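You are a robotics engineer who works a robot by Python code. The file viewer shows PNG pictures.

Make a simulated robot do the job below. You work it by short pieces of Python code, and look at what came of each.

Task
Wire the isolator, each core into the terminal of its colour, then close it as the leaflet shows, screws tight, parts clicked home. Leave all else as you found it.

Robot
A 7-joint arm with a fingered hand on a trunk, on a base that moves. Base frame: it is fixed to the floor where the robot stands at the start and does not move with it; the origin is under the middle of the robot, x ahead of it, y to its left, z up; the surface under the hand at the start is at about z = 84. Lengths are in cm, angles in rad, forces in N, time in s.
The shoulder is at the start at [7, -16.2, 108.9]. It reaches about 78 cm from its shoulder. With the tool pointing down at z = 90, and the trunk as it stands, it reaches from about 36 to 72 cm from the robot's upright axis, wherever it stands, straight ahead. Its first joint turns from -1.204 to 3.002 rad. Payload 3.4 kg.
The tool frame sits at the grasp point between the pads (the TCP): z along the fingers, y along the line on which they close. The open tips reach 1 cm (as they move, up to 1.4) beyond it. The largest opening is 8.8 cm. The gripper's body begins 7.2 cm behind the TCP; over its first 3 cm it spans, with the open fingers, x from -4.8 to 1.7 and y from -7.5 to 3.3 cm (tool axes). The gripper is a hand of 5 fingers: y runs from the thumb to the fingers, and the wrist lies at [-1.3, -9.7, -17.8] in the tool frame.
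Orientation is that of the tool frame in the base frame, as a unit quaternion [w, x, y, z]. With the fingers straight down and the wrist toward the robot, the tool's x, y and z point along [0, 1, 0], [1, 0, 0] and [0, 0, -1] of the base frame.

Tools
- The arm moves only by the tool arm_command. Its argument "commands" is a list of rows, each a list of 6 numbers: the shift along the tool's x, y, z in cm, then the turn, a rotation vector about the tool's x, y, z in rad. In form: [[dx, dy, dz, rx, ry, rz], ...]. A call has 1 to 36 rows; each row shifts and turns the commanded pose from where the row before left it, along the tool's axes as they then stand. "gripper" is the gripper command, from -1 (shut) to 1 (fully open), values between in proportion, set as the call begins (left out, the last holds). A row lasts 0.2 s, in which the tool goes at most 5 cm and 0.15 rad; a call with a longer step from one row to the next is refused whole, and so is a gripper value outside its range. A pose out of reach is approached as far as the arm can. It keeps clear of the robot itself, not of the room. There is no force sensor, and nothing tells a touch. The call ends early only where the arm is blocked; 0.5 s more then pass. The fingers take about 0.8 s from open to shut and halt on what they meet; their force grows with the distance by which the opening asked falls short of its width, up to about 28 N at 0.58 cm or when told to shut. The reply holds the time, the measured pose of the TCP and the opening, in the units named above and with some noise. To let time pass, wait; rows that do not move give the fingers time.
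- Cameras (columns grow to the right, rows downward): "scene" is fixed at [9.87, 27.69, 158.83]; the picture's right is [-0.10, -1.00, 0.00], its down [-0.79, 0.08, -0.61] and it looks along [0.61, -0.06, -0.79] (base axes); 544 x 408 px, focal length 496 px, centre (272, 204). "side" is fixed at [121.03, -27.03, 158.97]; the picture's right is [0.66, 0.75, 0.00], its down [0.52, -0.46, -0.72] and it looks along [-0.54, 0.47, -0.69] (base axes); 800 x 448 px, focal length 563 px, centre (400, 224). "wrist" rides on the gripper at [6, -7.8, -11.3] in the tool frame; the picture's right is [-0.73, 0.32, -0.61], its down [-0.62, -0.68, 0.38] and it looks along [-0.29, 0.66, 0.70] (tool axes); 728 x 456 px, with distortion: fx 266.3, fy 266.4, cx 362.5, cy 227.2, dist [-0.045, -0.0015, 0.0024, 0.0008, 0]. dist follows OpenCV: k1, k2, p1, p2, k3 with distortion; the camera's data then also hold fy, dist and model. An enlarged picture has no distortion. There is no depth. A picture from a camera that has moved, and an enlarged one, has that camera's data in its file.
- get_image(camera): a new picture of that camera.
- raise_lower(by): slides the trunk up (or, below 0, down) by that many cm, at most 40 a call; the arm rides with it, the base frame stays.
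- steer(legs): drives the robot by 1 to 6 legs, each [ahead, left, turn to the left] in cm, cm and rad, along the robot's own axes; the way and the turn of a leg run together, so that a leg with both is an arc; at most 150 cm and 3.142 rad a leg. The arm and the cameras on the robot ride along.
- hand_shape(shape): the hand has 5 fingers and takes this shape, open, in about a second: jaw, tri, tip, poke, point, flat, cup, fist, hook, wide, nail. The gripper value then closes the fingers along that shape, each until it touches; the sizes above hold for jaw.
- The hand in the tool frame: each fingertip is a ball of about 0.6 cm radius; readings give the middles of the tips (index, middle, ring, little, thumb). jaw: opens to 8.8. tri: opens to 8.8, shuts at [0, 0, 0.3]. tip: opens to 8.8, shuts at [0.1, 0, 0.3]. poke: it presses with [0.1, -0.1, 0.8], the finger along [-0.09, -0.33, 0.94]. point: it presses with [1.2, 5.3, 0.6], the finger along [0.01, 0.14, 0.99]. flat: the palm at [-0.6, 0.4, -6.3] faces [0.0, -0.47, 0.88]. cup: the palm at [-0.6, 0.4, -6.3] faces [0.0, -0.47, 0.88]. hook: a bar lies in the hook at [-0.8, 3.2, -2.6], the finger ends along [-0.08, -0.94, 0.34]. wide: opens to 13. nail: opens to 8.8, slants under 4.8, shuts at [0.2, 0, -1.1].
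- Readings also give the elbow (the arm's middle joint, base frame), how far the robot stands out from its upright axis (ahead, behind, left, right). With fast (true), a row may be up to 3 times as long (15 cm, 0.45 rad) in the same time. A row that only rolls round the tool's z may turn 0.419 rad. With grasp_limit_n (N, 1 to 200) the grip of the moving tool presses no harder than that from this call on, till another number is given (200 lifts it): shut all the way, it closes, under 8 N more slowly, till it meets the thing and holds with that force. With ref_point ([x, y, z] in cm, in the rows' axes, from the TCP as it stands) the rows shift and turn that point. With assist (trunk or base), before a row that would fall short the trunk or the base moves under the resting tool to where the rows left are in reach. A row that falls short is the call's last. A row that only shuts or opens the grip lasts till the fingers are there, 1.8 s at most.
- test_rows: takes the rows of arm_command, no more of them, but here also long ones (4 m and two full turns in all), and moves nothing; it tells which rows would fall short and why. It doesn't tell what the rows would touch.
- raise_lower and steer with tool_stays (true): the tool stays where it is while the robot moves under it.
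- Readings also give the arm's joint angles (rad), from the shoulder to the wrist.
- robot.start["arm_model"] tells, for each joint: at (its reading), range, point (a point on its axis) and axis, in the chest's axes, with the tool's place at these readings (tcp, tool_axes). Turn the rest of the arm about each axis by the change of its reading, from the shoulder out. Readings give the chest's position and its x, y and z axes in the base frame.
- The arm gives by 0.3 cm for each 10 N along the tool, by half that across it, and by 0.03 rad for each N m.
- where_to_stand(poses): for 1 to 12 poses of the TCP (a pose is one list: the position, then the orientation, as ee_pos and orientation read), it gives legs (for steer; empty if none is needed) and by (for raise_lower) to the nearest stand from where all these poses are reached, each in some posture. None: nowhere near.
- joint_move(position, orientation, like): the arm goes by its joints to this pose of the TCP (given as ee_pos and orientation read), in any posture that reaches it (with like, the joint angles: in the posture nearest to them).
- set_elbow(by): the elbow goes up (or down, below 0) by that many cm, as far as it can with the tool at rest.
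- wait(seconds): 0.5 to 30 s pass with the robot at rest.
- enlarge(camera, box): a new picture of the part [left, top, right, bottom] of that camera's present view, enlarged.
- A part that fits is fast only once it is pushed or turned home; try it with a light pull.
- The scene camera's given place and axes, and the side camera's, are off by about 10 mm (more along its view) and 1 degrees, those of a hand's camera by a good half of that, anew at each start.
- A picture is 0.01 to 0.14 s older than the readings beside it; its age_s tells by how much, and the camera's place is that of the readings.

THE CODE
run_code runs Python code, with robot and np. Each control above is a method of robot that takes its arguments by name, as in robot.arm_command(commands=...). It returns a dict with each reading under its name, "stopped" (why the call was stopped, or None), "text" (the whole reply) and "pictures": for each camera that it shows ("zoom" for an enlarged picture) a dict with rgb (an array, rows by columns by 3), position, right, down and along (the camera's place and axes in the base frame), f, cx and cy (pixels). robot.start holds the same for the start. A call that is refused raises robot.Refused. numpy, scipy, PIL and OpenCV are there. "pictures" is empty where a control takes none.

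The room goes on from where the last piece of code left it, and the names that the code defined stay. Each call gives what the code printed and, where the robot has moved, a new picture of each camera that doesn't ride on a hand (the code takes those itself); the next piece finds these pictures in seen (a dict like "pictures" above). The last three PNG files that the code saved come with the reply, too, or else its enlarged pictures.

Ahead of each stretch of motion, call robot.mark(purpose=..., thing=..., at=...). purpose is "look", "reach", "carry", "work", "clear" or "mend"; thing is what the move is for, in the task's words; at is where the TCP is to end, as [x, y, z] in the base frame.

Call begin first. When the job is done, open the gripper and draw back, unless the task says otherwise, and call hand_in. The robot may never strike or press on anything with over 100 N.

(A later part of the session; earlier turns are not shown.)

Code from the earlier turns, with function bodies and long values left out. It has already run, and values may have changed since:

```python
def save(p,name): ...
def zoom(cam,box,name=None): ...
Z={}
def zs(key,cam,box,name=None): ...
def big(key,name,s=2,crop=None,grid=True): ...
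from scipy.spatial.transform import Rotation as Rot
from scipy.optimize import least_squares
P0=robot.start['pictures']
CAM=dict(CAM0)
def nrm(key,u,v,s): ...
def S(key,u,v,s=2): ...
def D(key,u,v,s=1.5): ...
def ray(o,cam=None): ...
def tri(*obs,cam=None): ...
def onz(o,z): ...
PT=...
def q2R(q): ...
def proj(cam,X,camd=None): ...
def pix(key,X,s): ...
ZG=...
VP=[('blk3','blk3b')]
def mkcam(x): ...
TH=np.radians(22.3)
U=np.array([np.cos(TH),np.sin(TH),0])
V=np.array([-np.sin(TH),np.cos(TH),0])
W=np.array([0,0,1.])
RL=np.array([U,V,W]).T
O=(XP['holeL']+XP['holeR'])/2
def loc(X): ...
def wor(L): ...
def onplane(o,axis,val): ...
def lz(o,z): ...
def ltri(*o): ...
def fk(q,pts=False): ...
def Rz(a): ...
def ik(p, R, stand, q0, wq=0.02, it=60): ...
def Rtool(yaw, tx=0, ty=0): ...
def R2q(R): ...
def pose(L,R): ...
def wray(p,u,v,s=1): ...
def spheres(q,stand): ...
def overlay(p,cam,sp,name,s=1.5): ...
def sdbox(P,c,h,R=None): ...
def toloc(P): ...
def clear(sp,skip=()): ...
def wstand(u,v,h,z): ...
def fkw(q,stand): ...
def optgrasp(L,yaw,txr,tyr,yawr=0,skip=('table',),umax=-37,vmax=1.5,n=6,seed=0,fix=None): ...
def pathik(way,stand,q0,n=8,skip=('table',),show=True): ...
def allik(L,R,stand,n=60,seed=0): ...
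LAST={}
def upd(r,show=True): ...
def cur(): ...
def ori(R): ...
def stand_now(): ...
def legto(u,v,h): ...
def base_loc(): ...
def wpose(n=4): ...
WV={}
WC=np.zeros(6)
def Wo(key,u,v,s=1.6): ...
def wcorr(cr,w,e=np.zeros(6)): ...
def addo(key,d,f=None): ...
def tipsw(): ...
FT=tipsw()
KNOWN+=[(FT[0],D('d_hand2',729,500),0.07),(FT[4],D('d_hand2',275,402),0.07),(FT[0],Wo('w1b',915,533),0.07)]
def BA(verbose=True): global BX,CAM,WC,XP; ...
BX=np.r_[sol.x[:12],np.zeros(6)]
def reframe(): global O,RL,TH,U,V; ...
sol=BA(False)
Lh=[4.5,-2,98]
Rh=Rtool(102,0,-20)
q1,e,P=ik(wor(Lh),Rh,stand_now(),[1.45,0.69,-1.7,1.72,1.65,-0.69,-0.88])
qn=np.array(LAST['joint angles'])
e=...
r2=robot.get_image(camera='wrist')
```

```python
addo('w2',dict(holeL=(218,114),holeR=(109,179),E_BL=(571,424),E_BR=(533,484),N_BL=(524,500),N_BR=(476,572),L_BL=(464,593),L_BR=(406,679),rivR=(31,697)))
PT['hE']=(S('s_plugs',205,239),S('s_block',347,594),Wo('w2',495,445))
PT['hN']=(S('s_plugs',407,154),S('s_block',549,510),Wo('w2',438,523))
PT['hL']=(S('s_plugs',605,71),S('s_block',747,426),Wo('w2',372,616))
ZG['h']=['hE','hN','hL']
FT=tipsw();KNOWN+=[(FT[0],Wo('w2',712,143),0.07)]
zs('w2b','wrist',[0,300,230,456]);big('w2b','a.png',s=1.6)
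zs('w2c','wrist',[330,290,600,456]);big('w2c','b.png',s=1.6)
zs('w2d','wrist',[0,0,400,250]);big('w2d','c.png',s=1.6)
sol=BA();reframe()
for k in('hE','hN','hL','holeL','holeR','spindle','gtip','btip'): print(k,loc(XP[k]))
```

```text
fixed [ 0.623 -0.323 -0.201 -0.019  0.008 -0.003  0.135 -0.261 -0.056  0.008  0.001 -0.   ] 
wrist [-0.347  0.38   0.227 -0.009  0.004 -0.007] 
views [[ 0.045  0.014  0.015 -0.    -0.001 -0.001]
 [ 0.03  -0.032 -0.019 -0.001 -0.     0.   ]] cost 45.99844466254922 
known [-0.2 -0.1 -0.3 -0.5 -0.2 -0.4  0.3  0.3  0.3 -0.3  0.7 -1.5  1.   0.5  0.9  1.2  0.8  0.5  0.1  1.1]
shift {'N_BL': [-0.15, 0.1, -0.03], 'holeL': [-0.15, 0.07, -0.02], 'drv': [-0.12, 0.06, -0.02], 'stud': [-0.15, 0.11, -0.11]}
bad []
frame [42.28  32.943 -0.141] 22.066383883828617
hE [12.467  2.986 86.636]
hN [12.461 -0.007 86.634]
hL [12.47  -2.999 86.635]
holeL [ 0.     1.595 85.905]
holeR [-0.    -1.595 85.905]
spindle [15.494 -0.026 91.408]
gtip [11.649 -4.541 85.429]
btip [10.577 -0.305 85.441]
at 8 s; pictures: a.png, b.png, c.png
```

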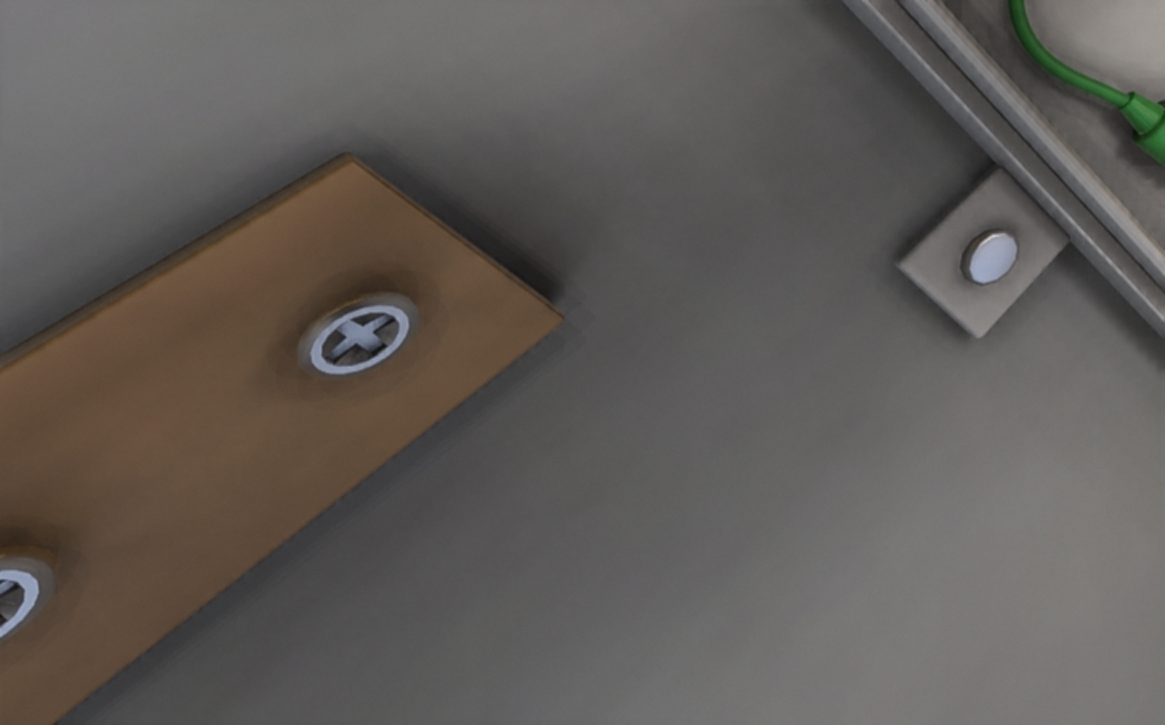

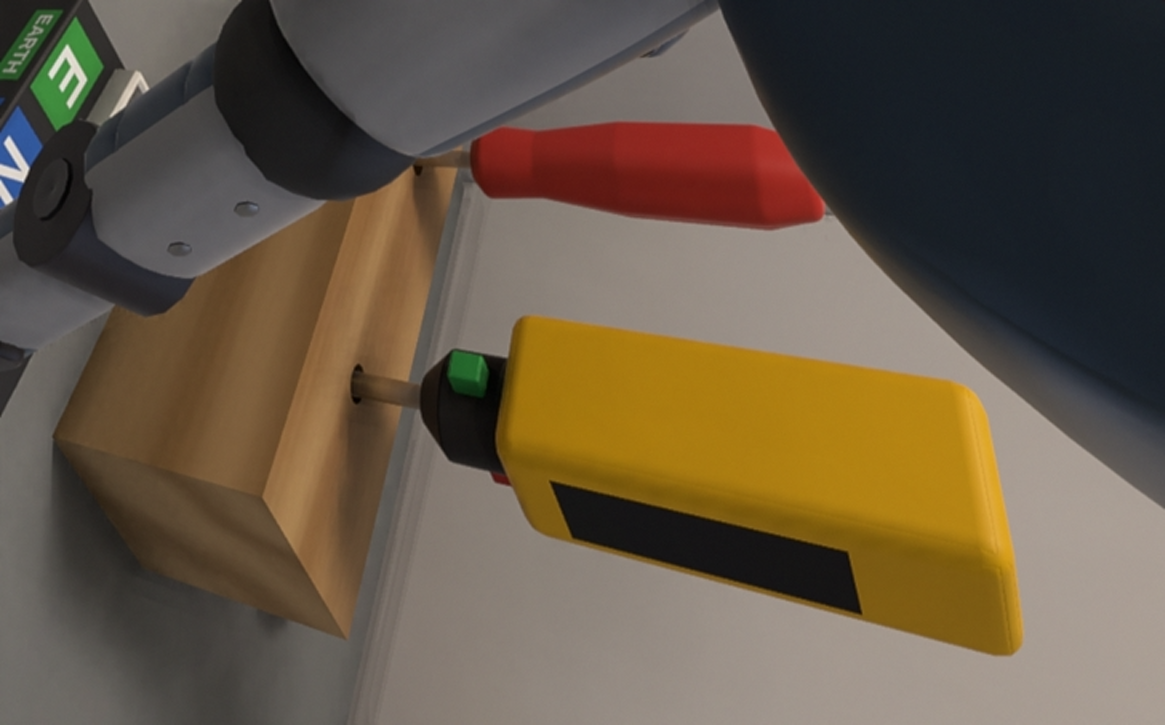

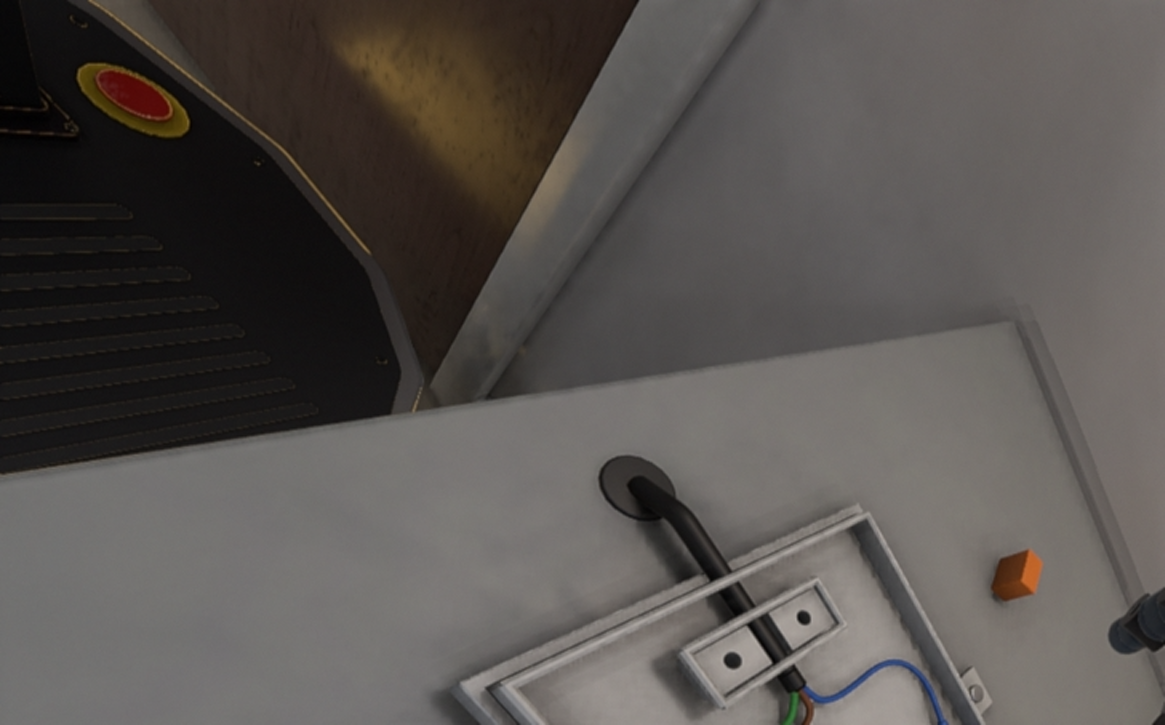

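```python
addo('w2b',dict(scr1=(360,340),scb1=(565,320),scb2=(349,160),tabR1=(978,338),tabR2=(897,266)))
addo('w2c',dict(blk3=(263,497),blk3b=(55,441),blk1=(346,638),drvhole=(359,384)))
sol=BA();reframe()
for k in('hE','hN','hL','holeL','holeR','spindle','gtip','btip','scr1','scr2','blk3b'): print(k,loc(XP[k]))
print('frame foot',lz(Wo('w2d',432,392),0),'table corner',lz(Wo('w2d',1015,321),84.3))
PL={}
for n,ps in dict(blue=[(135,370),(152,452),(182,585),(193,638)],brown=[(487,290),(540,355),(628,462),(665,505)],green=[(737,115),(783,183),(865,287),(897,333)]).items():
    L=[lz(S('s_plugs',*p),85.44) for p in ps];d=L[0]-L[3];d/=np.linalg.norm(d);PL[n]=((L[1]+L[2])/2,d);print(n,np.array(L)[:,:2].round(2).tolist(),np.degrees(np.arctan2(d[1],d[0])))
print('brown via wrist',lz(Wo('w2',367,478),85.44),lz(Wo('w2',266,391),85.44))
def G(w): return float(np.clip(w/4.4-1,-1,1))
CMD=[None,None]
def sync(): CMD[0],CMD[1]=cur()
def mkrows(way,vmax=3.0,wmax=0.12,ease=True,start=None):
    p0,R0=start or (CMD[0],CMD[1]);ps=[p0]+[wor(w[0]) for w in way];Rs=[R0]
    for w in way: Rs.append(w[1] if w[1] is not None else Rs[-1])
    vs=[w[2] if len(w)>2 else vmax for w in way]
    dur=[max(np.linalg.norm(ps[i+1]-ps[i])/vs[i],np.linalg.norm(Rot.from_matrix(Rs[i+1]@Rs[i].T).as_rotvec())/wmax,1e-6) for i in range(len(way))]
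    out=[];pp,RR=p0,R0
    for i,d in enumerate(dur):
        n=max(1,int(np.ceil(d-1e-6)));ts=np.linspace(0,1,n+1)[1:]
        if ease and n>=3:
            wts=np.ones(n)
            if i==0: wts=np.r_[0.5,wts]
            if i==len(dur)-1: wts=np.r_[wts,0.5]
            ts=np.cumsum(wts)/wts.sum()
        rv=Rot.from_matrix(Rs[i+1]@Rs[i].T).as_rotvec()
        for t in ts:
            p=ps[i]*(1-t)+ps[i+1]*t;R=Rot.from_rotvec(rv*t).as_matrix()@Rs[i]
            out.append([float(a) for a in np.r_[RR.T@(p-pp),Rot.from_matrix(RR.T@R).as_rotvec()]]);pp,RR=p,R
    return out,pp,RR
def go(way,w=None,vmax=3.0,wmax=0.12,fromcur=True,pad=0,test=False,**kw):
    if fromcur: sync()
    rows,pp,RR=mkrows(way,vmax,wmax);rows+=[[0.]*6]*pad
    if test: print(len(rows),robot.test_rows(commands=rows)['text']);return
    if w is not None: kw['gripper']=G(w)
    for i in range(0,len(rows),36):
        r=robot.arm_command(commands=rows[i:i+36],**kw);upd(r,i+36>=len(rows) or bool(r['stopped']))
        if r['stopped']: print(r['text']);return r
    CMD[0],CMD[1]=pp,RR
    return r
def grip(w,n=1,**kw):
    r=upd(robot.arm_command(commands=[[0.]*6]*n,gripper=G(w),**kw));print('tips',np.round([loc(t) for t in tipsw()],2)[[0,4]].tolist(),LAST['fingertips'][0],LAST['fingertips'][4]);return r
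def mark(purpose,thing,L): robot.mark(purpose=purpose,thing=thing,at=[float(a) for a in wor(L)])
def box_at(cam,L,w):
    p=P0[cam] if cam!='wrist' else None
    if cam=='wrist':
        p=robot.get_image(camera='wrist')['pictures']['wrist'];R=np.array([p['right'],p['down'],p['along']]).T
        c,R=wcorr((np.array(p['position']),R),WC);v=R.T@(wor(L)-c);n=v[:2]/v[2];n=n*(1-0.045*(n@n))
    else: n=proj(cam,wor(L))
    H,Wd=p['rgb'].shape[:2];u=n*p['f']+[p['cx'],p['cy']];h=w*H/Wd
    x0=int(np.clip(u[0]-w/2,0,Wd-w));y0=int(np.clip(u[1]-h/2,0,H-h));return [x0,y0,int(x0+w),int(y0+h)]
SC={'scene':2,'side':1.5,'wrist':1.6}
def look(L,tag,cams=('scene','side','wrist'),ws=None):
    ws=ws or {}
    for c,nm in zip(cams,'abc'):
        k=tag+'_'+{'scene':'s','side':'d','wrist':'w'}[c];zs(k,c,box_at(c,L,ws.get(c,{'scene':92,'side':134,'wrist':150}[c])));big(k,nm+'.png',s=SC[c])
c,d=PL['brown'];gp=c-0.2*d;Rg=Rtool(90+np.degrees(np.arctan2(d[1],d[0])),0,-20)
mark('reach','brown core',gp+[0,0,0.4])
go([(gp+[-0.1,0,2.2],Rg)],w=2.2,vmax=2.5)
print(LAST['fingertips'],np.round([loc(t) for t in tipsw()],2))
look(gp+[0,0,1],'b0')
```

```text
fixed [ 0.628 -0.291 -0.192 -0.02   0.009 -0.003  0.129 -0.247 -0.042  0.008  0.001 -0.   ] 
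wrist [-0.364  0.372  0.227 -0.01   0.004 -0.007] 
views [[ 0.051  0.014  0.016 -0.    -0.001 -0.   ]
 [ 0.03  -0.035 -0.02  -0.001 -0.     0.   ]] cost 54.584437053853236 
known [-0.2  0.  -0.3 -0.4 -0.1 -0.4  0.3  0.4  0.3 -0.3  0.7 -1.5  0.9  0.4  0.9  1.2  0.9  0.6  0.2  1.1]
shift {'N_BL': [-0.0, -0.01, -0.0], 'holeL': [-0.0, -0.0, 0.0], 'drv': [-0.0, 0.0, -0.01], 'stud': [-0.0, -0.01, 0.0]}
bad [('blk3b', 'w@43.90,21.16,106.51', 4.4)]
frame [42.278 32.94  -0.143] 22.068049124467766
hE [12.468  2.985 86.634]
hN [12.463 -0.01  86.632]
hL [12.472 -3.001 86.633]
holeL [ 0.     1.595 85.907]
holeR [-0.    -1.595 85.907]
spindle [15.493 -0.026 91.407]
gtip [11.646 -4.542 85.431]
btip [10.574 -0.307 85.441]
scr1 [  1.808 -13.579  86.232]
scr2 [  1.823 -16.357  86.252]
blk3b [24.847 -0.472 84.321]
frame foot [-37.21  29.76   0.  ] table corner [-9.214 28.663 84.3  ]
blue [[11.67, 4.5], [10.35, 4.72], [8.26, 5.03], [7.44, 5.17]] -9.069724719113644
brown [[10.62, -0.33], [9.32, -0.6], [7.22, -1.06], [6.38, -1.26]] 12.463949900419557
green [[11.66, -4.57], [10.32, -4.72], [8.25, -5.08], [7.37, -5.18]] 8.102081942234168
brown via wrist [10.431 -0.342 85.44 ] [ 6.447 -1.241 85.44 ]
t 9.7 stop None L [ 7.669 -0.918 87.543] ori [102.3  -0.1 -20. ] grip 1.95 q [ 1.47  0.68 -1.57  1.73  1.71 -0.83 -0.88] elb [ -9. -33. 106.]
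[[-0.01, 1.6, 0.43], [-0.78, -0.29, -3.94], [-2.07, -0.61, -4.59], [-3.13, -0.77, -5.32], [0.04, -1.7, 0.26]] [[ 7.48  0.68 87.14]
 [ 7.13 -1.34 91.51]
 [ 8.16 -1.44 92.56]
 [ 8.93 -1.44 93.61]
 [ 8.08 -2.57 87.28]]
at 10 s; pictures: scene, side, a.png, b.png, c.png
```

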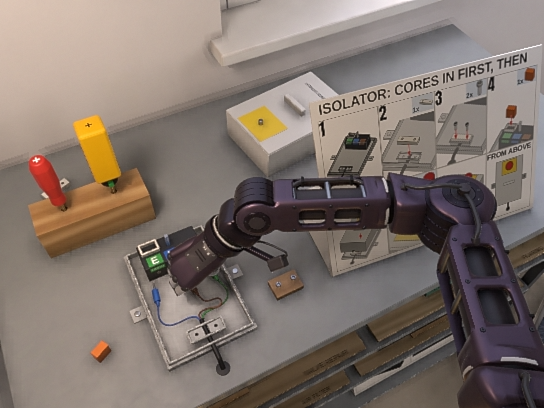

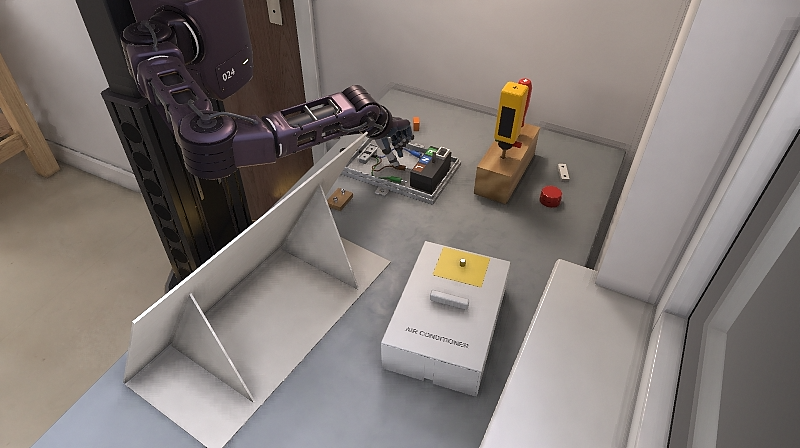

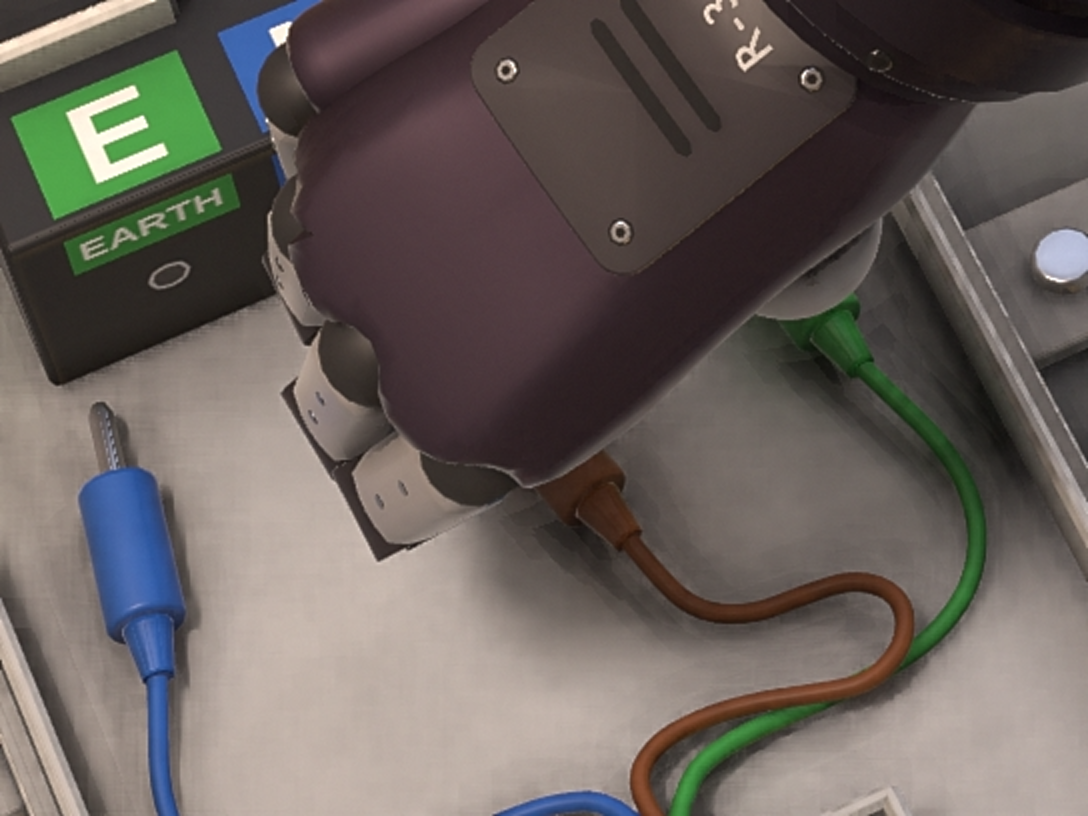

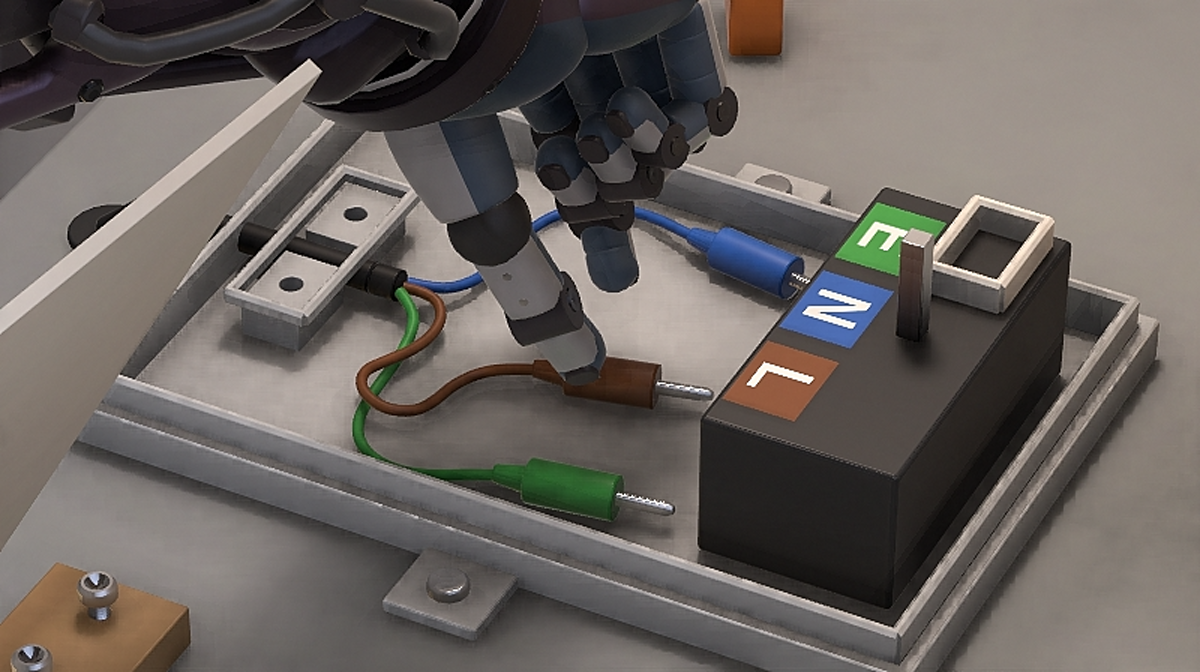

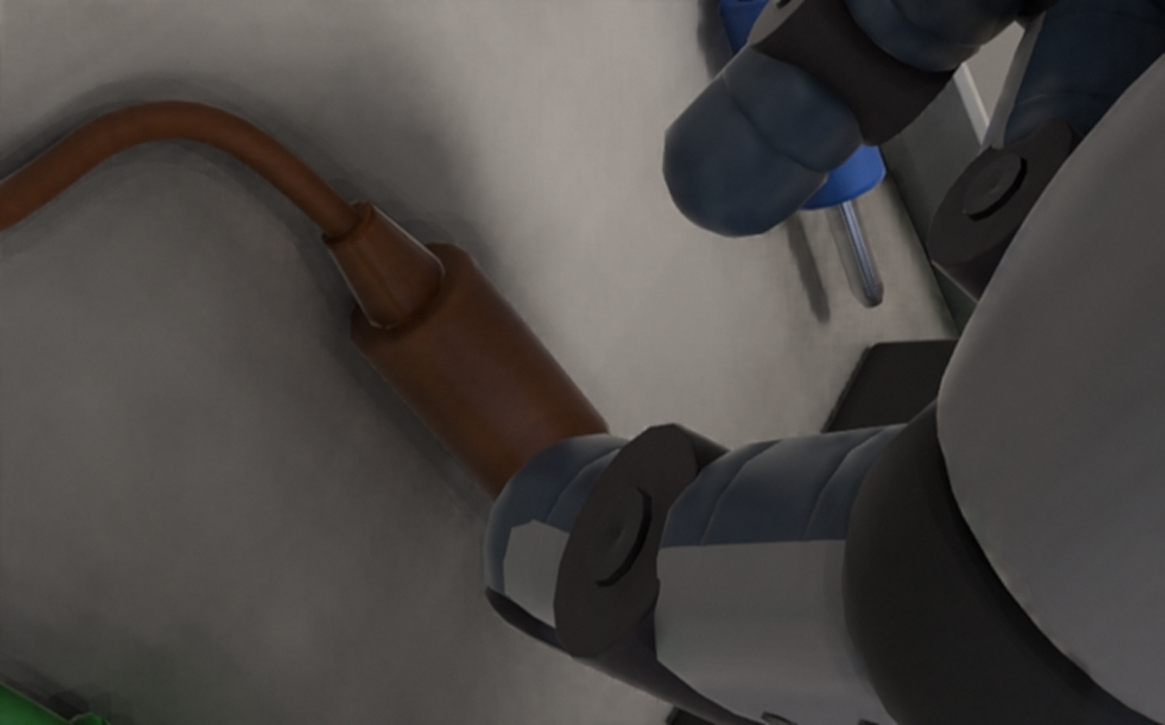

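```python
FT=tipsw()
print('index tri',ltri(D('b0_d',611,265),Wo('b0_w',738,162)),loc(FT[0]))
print(pix('b0_d',FT[0],1.5),pix('b0_d',FT[4],1.5))
def pixw(key,L,s=None):
    p=Z[key];s=s or SC[p['cam']];cam=Wo(key,0,0)[0] if p['cam']=='wrist' else p['cam']
    n=proj(cam,wor(L));return (np.array([n[0]*p['f']+p['cx'],n[1]*p['f']+p['cy']])*s).round(0)
print(pixw('b0_w',loc(FT[0])),pixw('b0_w',loc(FT[4])))
print('relief end',ltri(S('b0_s',630,540),Wo('b0_w',346,222)),'pred',pixw('b0_w',[6.38,-1.26,85.44]),'rear face',pixw('b0_w',[7.22,-1.06,85.44]),'blue tip',pixw('b0_w',[11.67,4.5,85.44]))
print(Z['b0_w']['f'],LAST['trunk travel left (down, up)'])
```

```text
index tri (array([ 7.392,  0.743, 87.363]), np.float64(0.05)) [ 7.481  0.679 87.144]
[612.597 277.019] [572.682 354.421]
[721. 176.] [578. 532.]
relief end (array([ 6.362, -1.274, 85.359]), np.float64(0.057)) pred [362. 227.] rear face [425. 302.] blue tip [883. 308.]
1281.7 [-57.5, 36.5]
at 10 s; pictures: none, as the robot has not moved
```

```python
r2=robot.get_image(camera='wrist');save(r2['pictures']['wrist'],'a.png')
zs('w3a','wrist',[60,0,380,200]);big('w3a','b.png',s=1.6)
zs('w3b','wrist',[130,250,460,456]);big('w3b','c.png',s=1.6)
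for k in('holeL','holeR'): print(k,pixw('w3a',loc(XP[k])))
for k in('hL','rivR','gtip','L_BR','tabR1','tabR2'): print(k,pixw('w3b',loc(XP[k])))
```

```text
holeL [917. 512.]
holeR [794. 563.]
hL [851. 351.]
rivR [405. 494.]
gtip [736. 390.]
L_BR [943. 450.]
tabR1 [381. 632.]
tabR2 [255. 519.]
at 10 s; pictures: a.png, b.png, c.png
```

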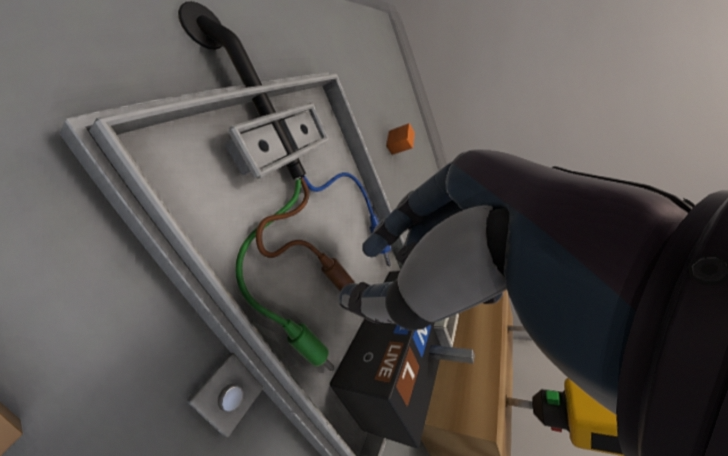

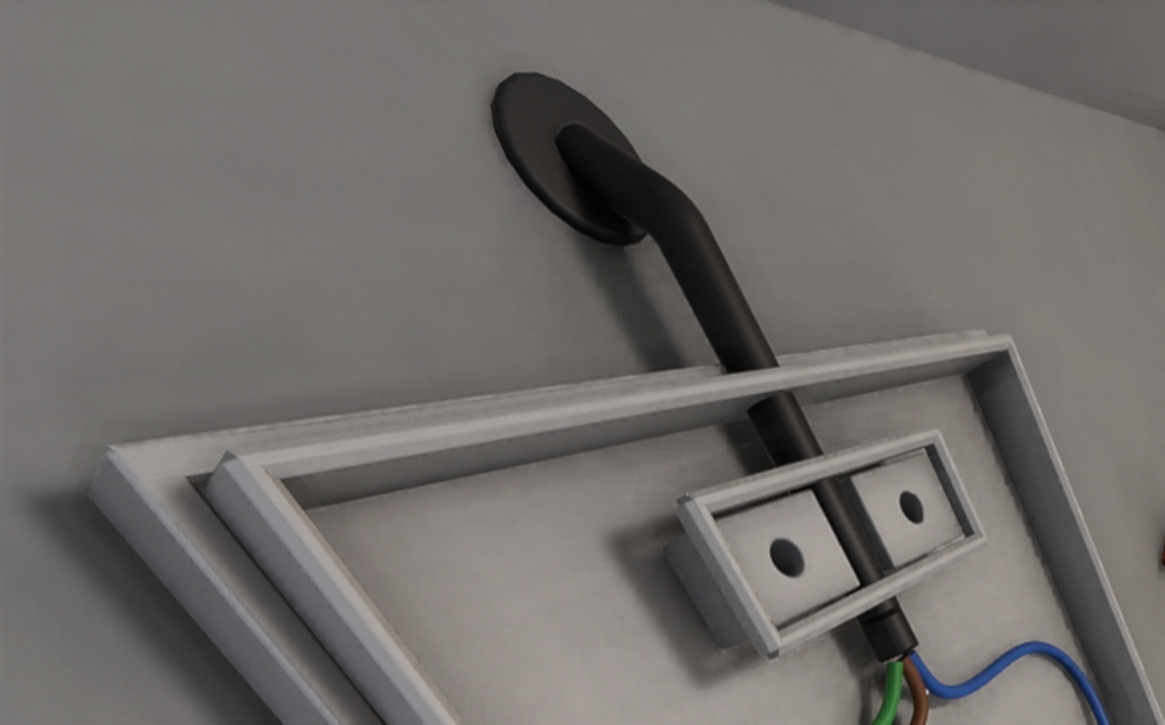

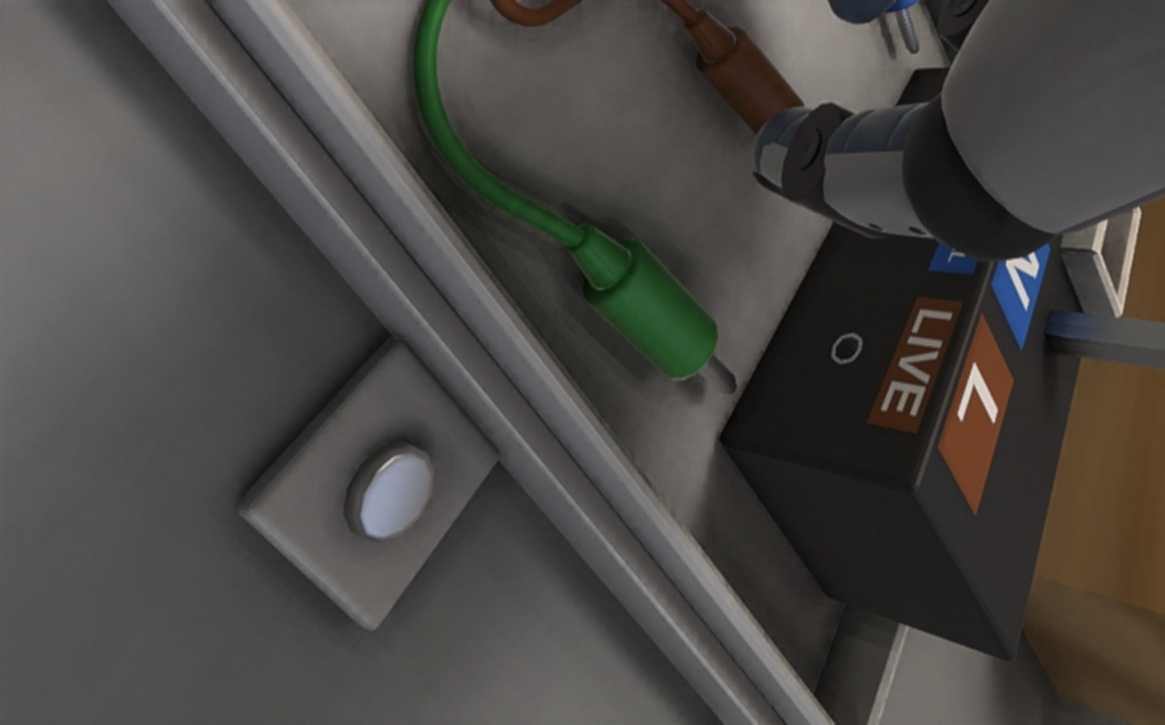

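```python
addo('w3a',dict(holeL=(911,507),holeR=(787,557)))
addo('w3b',dict(hL=(847,348),rivR=(396,492),L_BR=(938,447),L_BL=(982,314),L_TL=(1013,379),L_TR=(976,514),N_BR=(991,285),N_TR=(1023,347),tabR1=(371,629),tabR2=(244,514)))
PT['blk3b']=PT['blk3b'][:3]
KNOWN=[(a,b,0.3) for a,b,c in KNOWN]
sol=BA();reframe()
for k in('hE','hN','hL','holeL','holeR','spindle','gtip','btip','scr1','scr2','blk3b'): print(k,loc(XP[k]))
FT=tipsw();X,e=tri(D('b0_d',611,265),Wo('b0_w',738,162));p,R=cur()
print('index tri',loc(X),e,loc(FT[0]),R.T@(X-FT[0]),'tcp',loc(p))
print('relief end',ltri(S('b0_s',630,540),Wo('b0_w',346,222)))
```

```text
fixed [ 0.568 -0.447 -0.153 -0.02   0.008  0.     0.185 -0.07   0.044  0.008  0.     0.003] 
wrist [-0.316  0.37   0.163 -0.009  0.004 -0.009] 
views [[ 0.003  0.001  0.008 -0.    -0.    -0.   ]
 [-0.023 -0.059 -0.032 -0.001 -0.     0.   ]
 [ 0.033  0.053  0.016  0.    -0.    -0.   ]] cost 51.081608498997426 
known [-0.1  0.1 -0.1 -0.1 -0.  -0.1  0.2  0.3  0.1  0.1  0.2 -0.5  0.6  0.4  0.6  0.5  0.2  0.1  0.   0.6]
shift {'N_BL': [-0.09, -0.03, 0.06], 'holeL': [-0.07, -0.07, 0.05], 'drv': [-0.13, 0.01, 0.06], 'stud': [-0.04, 0.06, 0.07]}
bad []
frame [42.21  32.871 -0.086] 22.252576106373287
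hE [12.459  2.981 86.648]
hN [12.455 -0.013 86.647]
hL [12.466 -3.001 86.649]
holeL [ 0.001  1.593 85.898]
holeR [-0.001 -1.593 85.901]
spindle [15.491 -0.026 91.408]
gtip [11.644 -4.544 85.431]
btip [10.573 -0.309 85.441]
scr1 [  1.806 -13.581  86.23 ]
scr2 [  1.821 -16.359  86.252]
blk3b [24.837 -0.466 84.311]
index tri [ 7.442  0.647 87.465] 0.028705921238833344 [ 7.571  0.693 87.088] [-0.001 -0.017 -0.401] tcp [ 7.754 -0.905 87.486]
relief end (array([ 6.405, -1.276, 85.406]), np.float64(0.003))
at 10 s; pictures: none, as the robot has not moved
```

```python
KNOWN=[(a,b,0.13) for a,b,c in KNOWN]
sol=BA(False);reframe()
def tipmid():
    FT=tipsw();return loc((FT[0]+FT[4])/2)
def go_tip(Lt,R,off=None,via=(),**kw):
    # bring the middle between index and thumb tips to Lt
    off=np.array(off) if off is not None else (np.array(LAST['fingertips'][0])+np.array(LAST['fingertips'][4]))/2
    way=[(np.array(v[0])-RL.T@v[1]@off,)+tuple(v[1:]) for v in list(via)+[(Lt,R)]]
    r=go(way,**kw);print('  tipmid',tipmid(),'aim',np.array(Lt));return r
print(tipmid(),gp)
go_tip([gp[0],gp[1],85.3],Rg,vmax=0.8)
print(np.round([loc(t) for t in tipsw()],2))
look(gp,'b1',cams=('side','wrist'))
```

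```text
frame [42.238 32.875 -0.113] 22.212690679114655
[ 7.84  -0.919 87.183] [ 8.078 -0.876 85.44 ]
t 11.0 stop None L [ 8.121 -0.805 85.863] ori [102.5  -0.  -19.9] grip 2.03 q [ 1.43  0.66 -1.57  1.7   1.7  -0.81 -0.92] elb [ -9. -33. 105.]
  tipmid [ 8.281 -0.851 85.56 ] aim [ 8.078 -0.876 85.3  ]
[[ 7.93  0.79 85.46]
 [ 7.59 -1.22 89.83]
 [ 8.63 -1.32 90.88]
 [ 9.39 -1.32 91.93]
 [ 8.64 -2.49 85.66]]
at 11 s; pictures: scene, side, a.png, b.png
```

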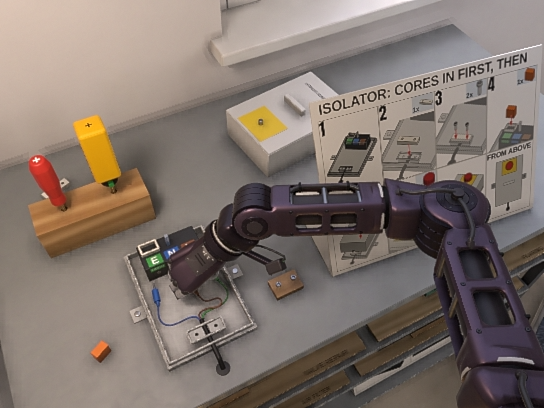

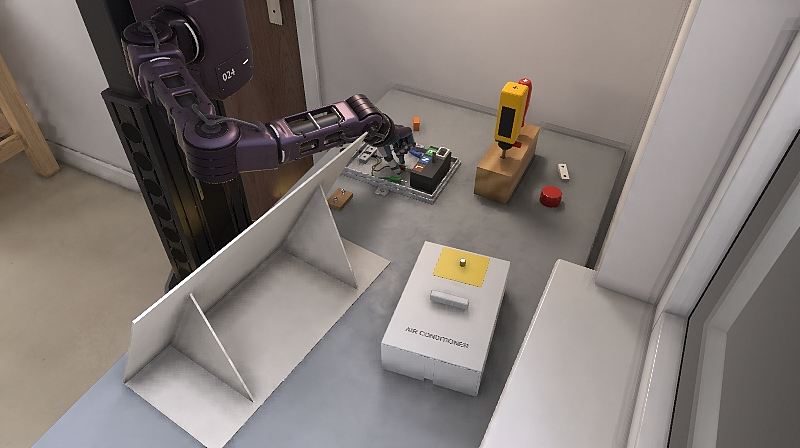

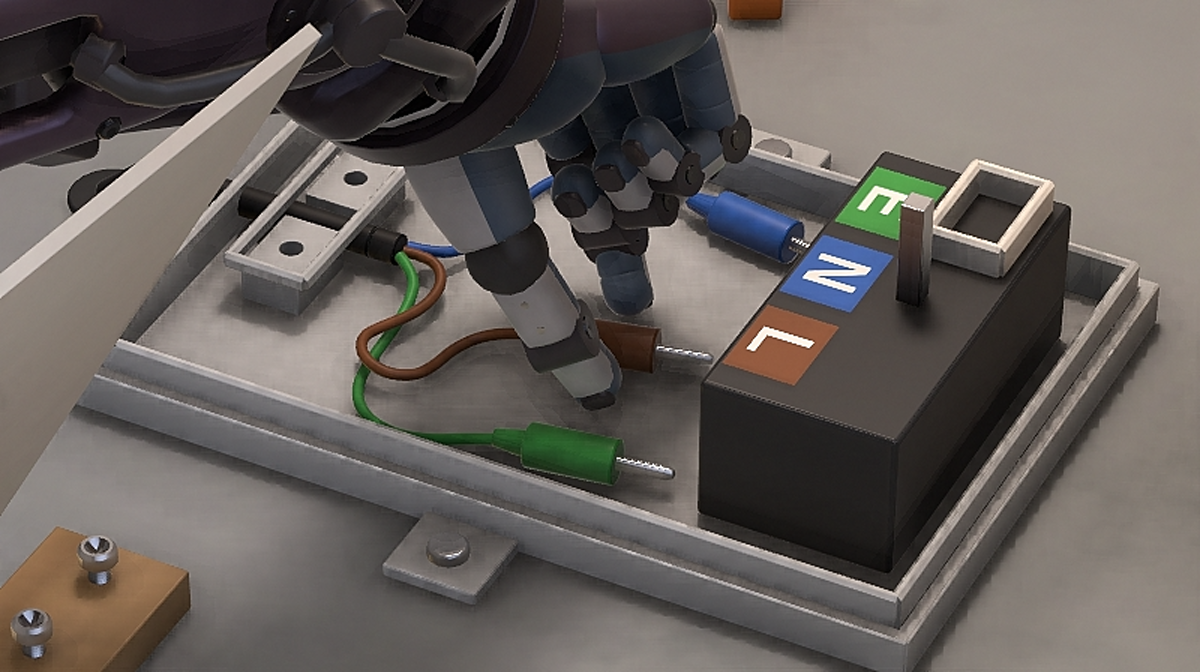

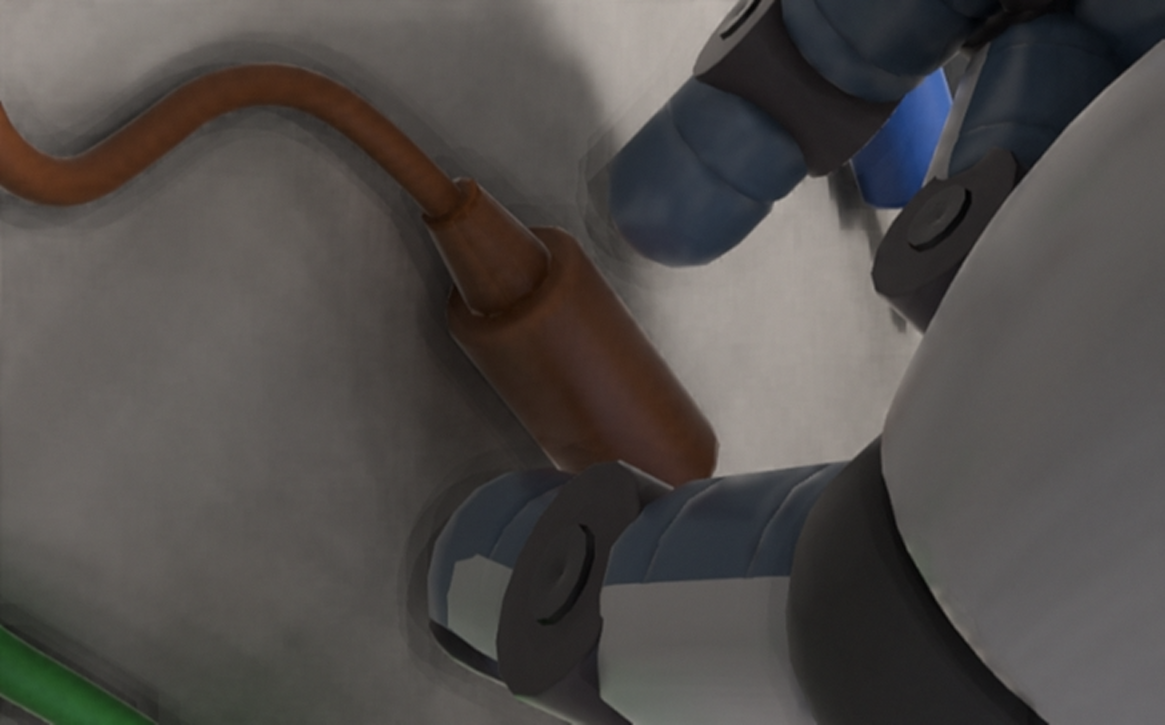

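```python
print('index seen',ltri(D('b1_d',627,289),Wo('b1_w',683,192)))
print('relief',pixw('b1_w',[6.4,-1.276,85.42]))
for i in range(3):
    upd(robot.wait(seconds=0.5))
print('index seen',ltri(D('b1_d',627,289),Wo('b1_w',683,192)),loc(tipsw()[0]))
```

```text
index seen (array([ 7.754,  0.898, 85.61 ]), np.float64(0.051))
relief [462. 209.]
t 11.5 stop None L [ 8.097 -0.784 85.873] ori [102.5  -0.  -19.9] grip 2.03 q [ 1.43  0.66 -1.57  1.7   1.7  -0.81 -0.92] elb [ -9. -33. 105.]
t 12.0 stop None L [ 8.1   -0.829 85.823] ori [102.5  -0.  -19.9] grip 2.03 q [ 1.43  0.66 -1.57  1.7   1.7  -0.81 -0.92] elb [ -9. -33. 105.]
t 12.5 stop None L [ 8.1   -0.829 85.823] ori [102.5  -0.  -19.9] grip 2.03 q [ 1.43  0.66 -1.57  1.7   1.7  -0.81 -0.92] elb [ -9. -33. 105.]
index seen (array([ 7.754,  0.898, 85.61 ]), np.float64(0.051)) [ 7.905  0.767 85.423]
at 13 s; pictures: scene, side
```

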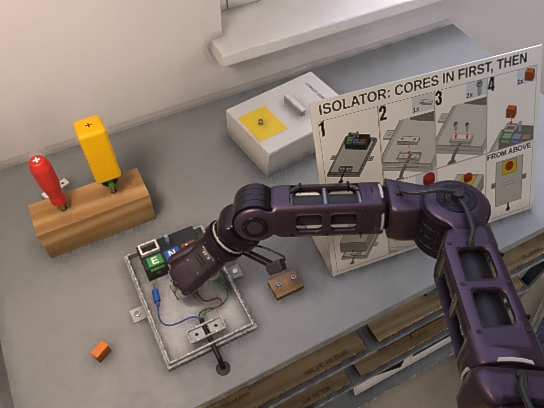

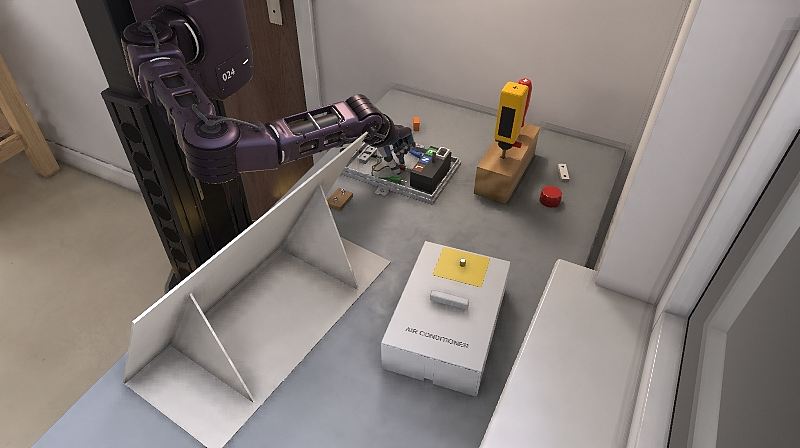

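```python
def rel(d,n=1,**kw):
    # shift by d in the isolator's axes, from the commanded pose
    p,R=cur();v=R.T@RL@np.array(d,float)/n
    return upd(robot.arm_command(commands=[[float(v[0]),float(v[1]),float(v[2]),0.,0.,0.]]*n,**kw))
grip(0,grasp_limit_n=20)
look(gp,'b2',cams=('side','wrist'))
```

```text
t 14.1 stop None L [ 7.95  -0.746 86.153] ori [102.7  -0.1 -20.1] grip 0.38 q [ 1.44  0.67 -1.57  1.7   1.7  -0.82 -0.92] elb [ -9. -33. 105.]
tips [[7.77, -1.02, 86.0], [8.27, -0.79, 86.41]] [0.27, -0.23, 0.06] [-0.37, -0.11, -0.14]
at 15 s; pictures: scene, side, a.png, b.png
```

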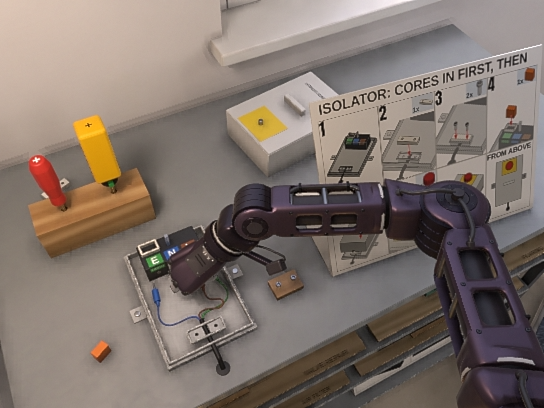

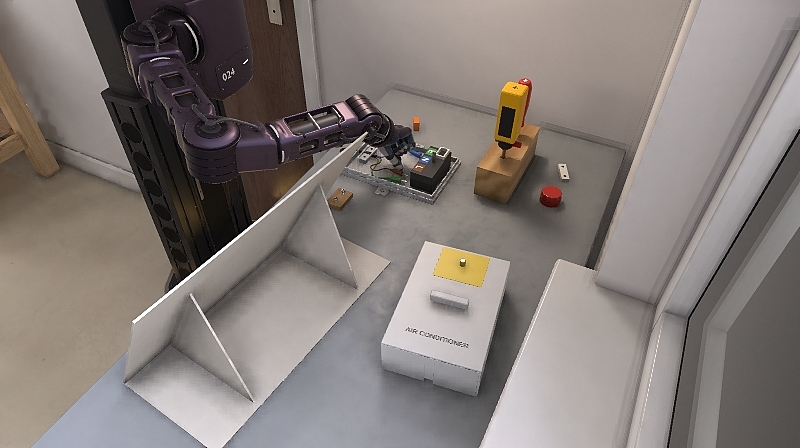

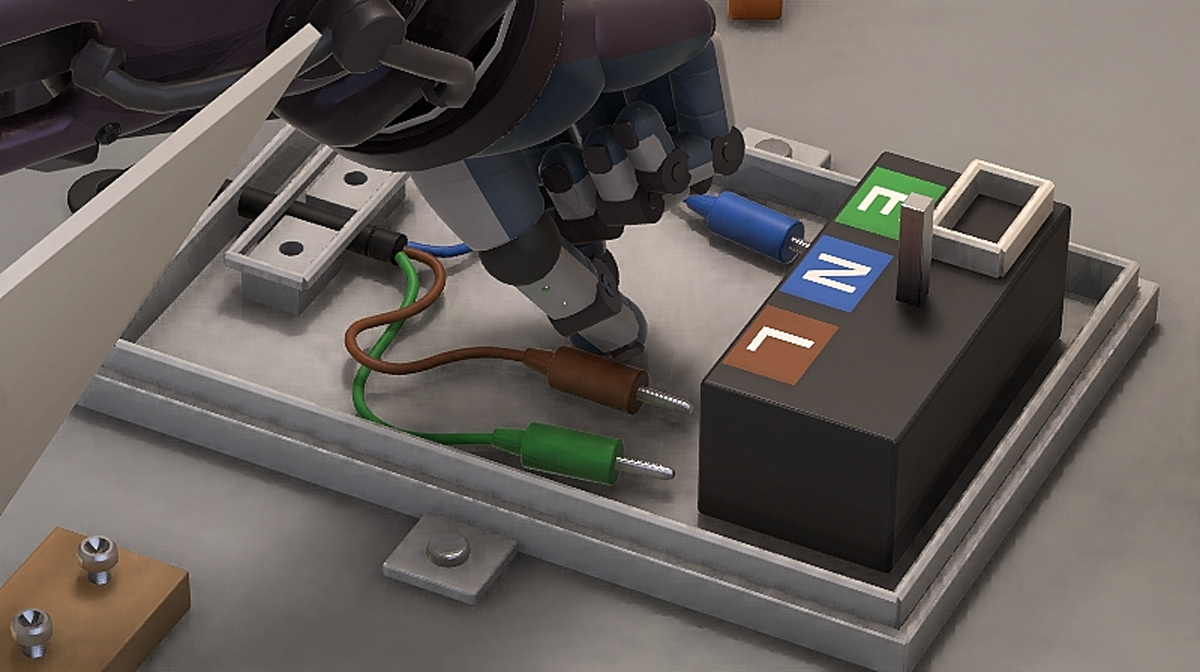

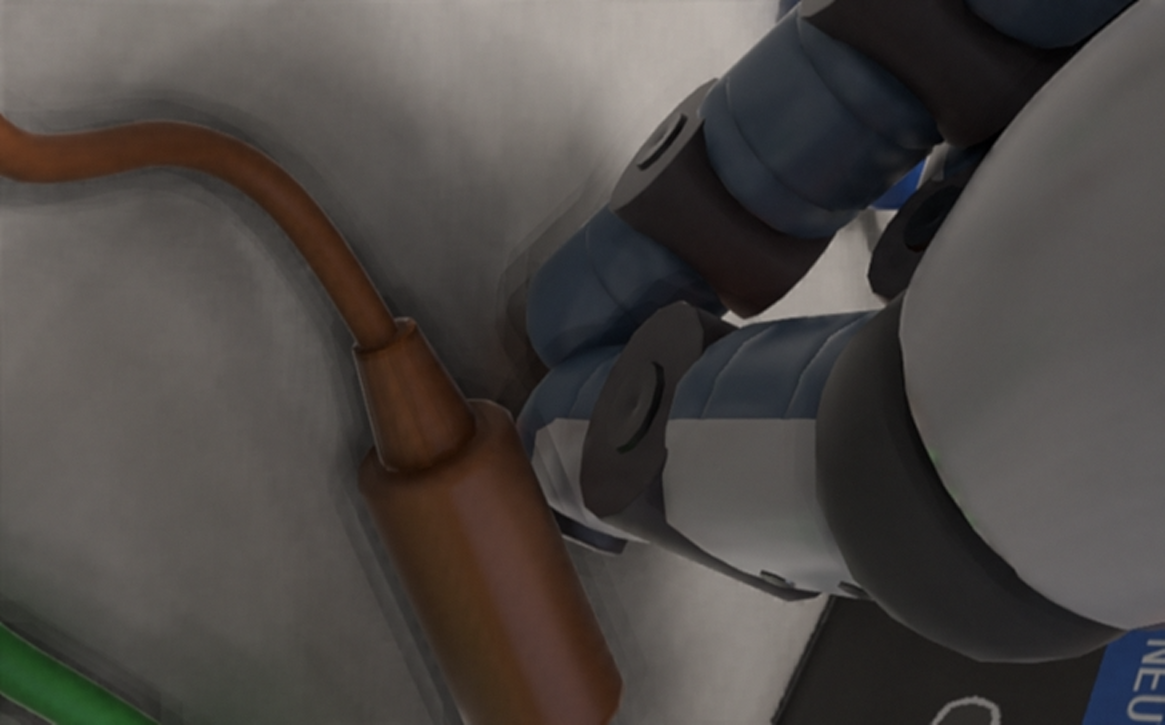

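```python
def ontool(o,axis,val):
    p,R=cur();c,d=ray(o);c=R.T@(c-p);d=R.T@d;return c+d*(val-c[axis])/d[axis]
print('thumb IP',ontool(Wo('b2_w',641,406),0,0.5),'index DIP',ontool(Wo('b2_w',662,141),0,0.9))
mark('mend','brown core',[7.9,-2.2,88.6])
go([([7.7,-0.8,87.4],None),([7.5,-1.6,89.0],None)],vmax=1.2)
r=upd(robot.hand_shape(shape='nail'));print(LAST['fingertips'])
look([8,-2,86.5],'b3')
```

```text
thumb IP [ 0.5   -1.199 -0.826] index DIP [ 0.9    0.931 -0.446]
t 16.0 stop None L [ 7.663 -1.633 88.633] ori [102.5  -0.2 -20. ] grip 0.02 q [ 1.48  0.7  -1.56  1.74  1.73 -0.85 -0.91] elb [-10. -34. 107.]
t 17.1 stop None L [ 7.671 -1.615 88.633] ori [102.5  -0.2 -20. ] grip 7.68 q [ 1.48  0.7  -1.56  1.74  1.73 -0.85 -0.91] elb [ -9. -34. 107.]
[[-0.04, 4.6, 0.26], [-0.71, -0.27, -4.07], [-2.07, -0.61, -4.68], [-3.15, -0.54, -5.13], [-0.04, -4.55, 0.11]]
at 20 s; pictures: scene, side, a.png, b.png, c.png
```

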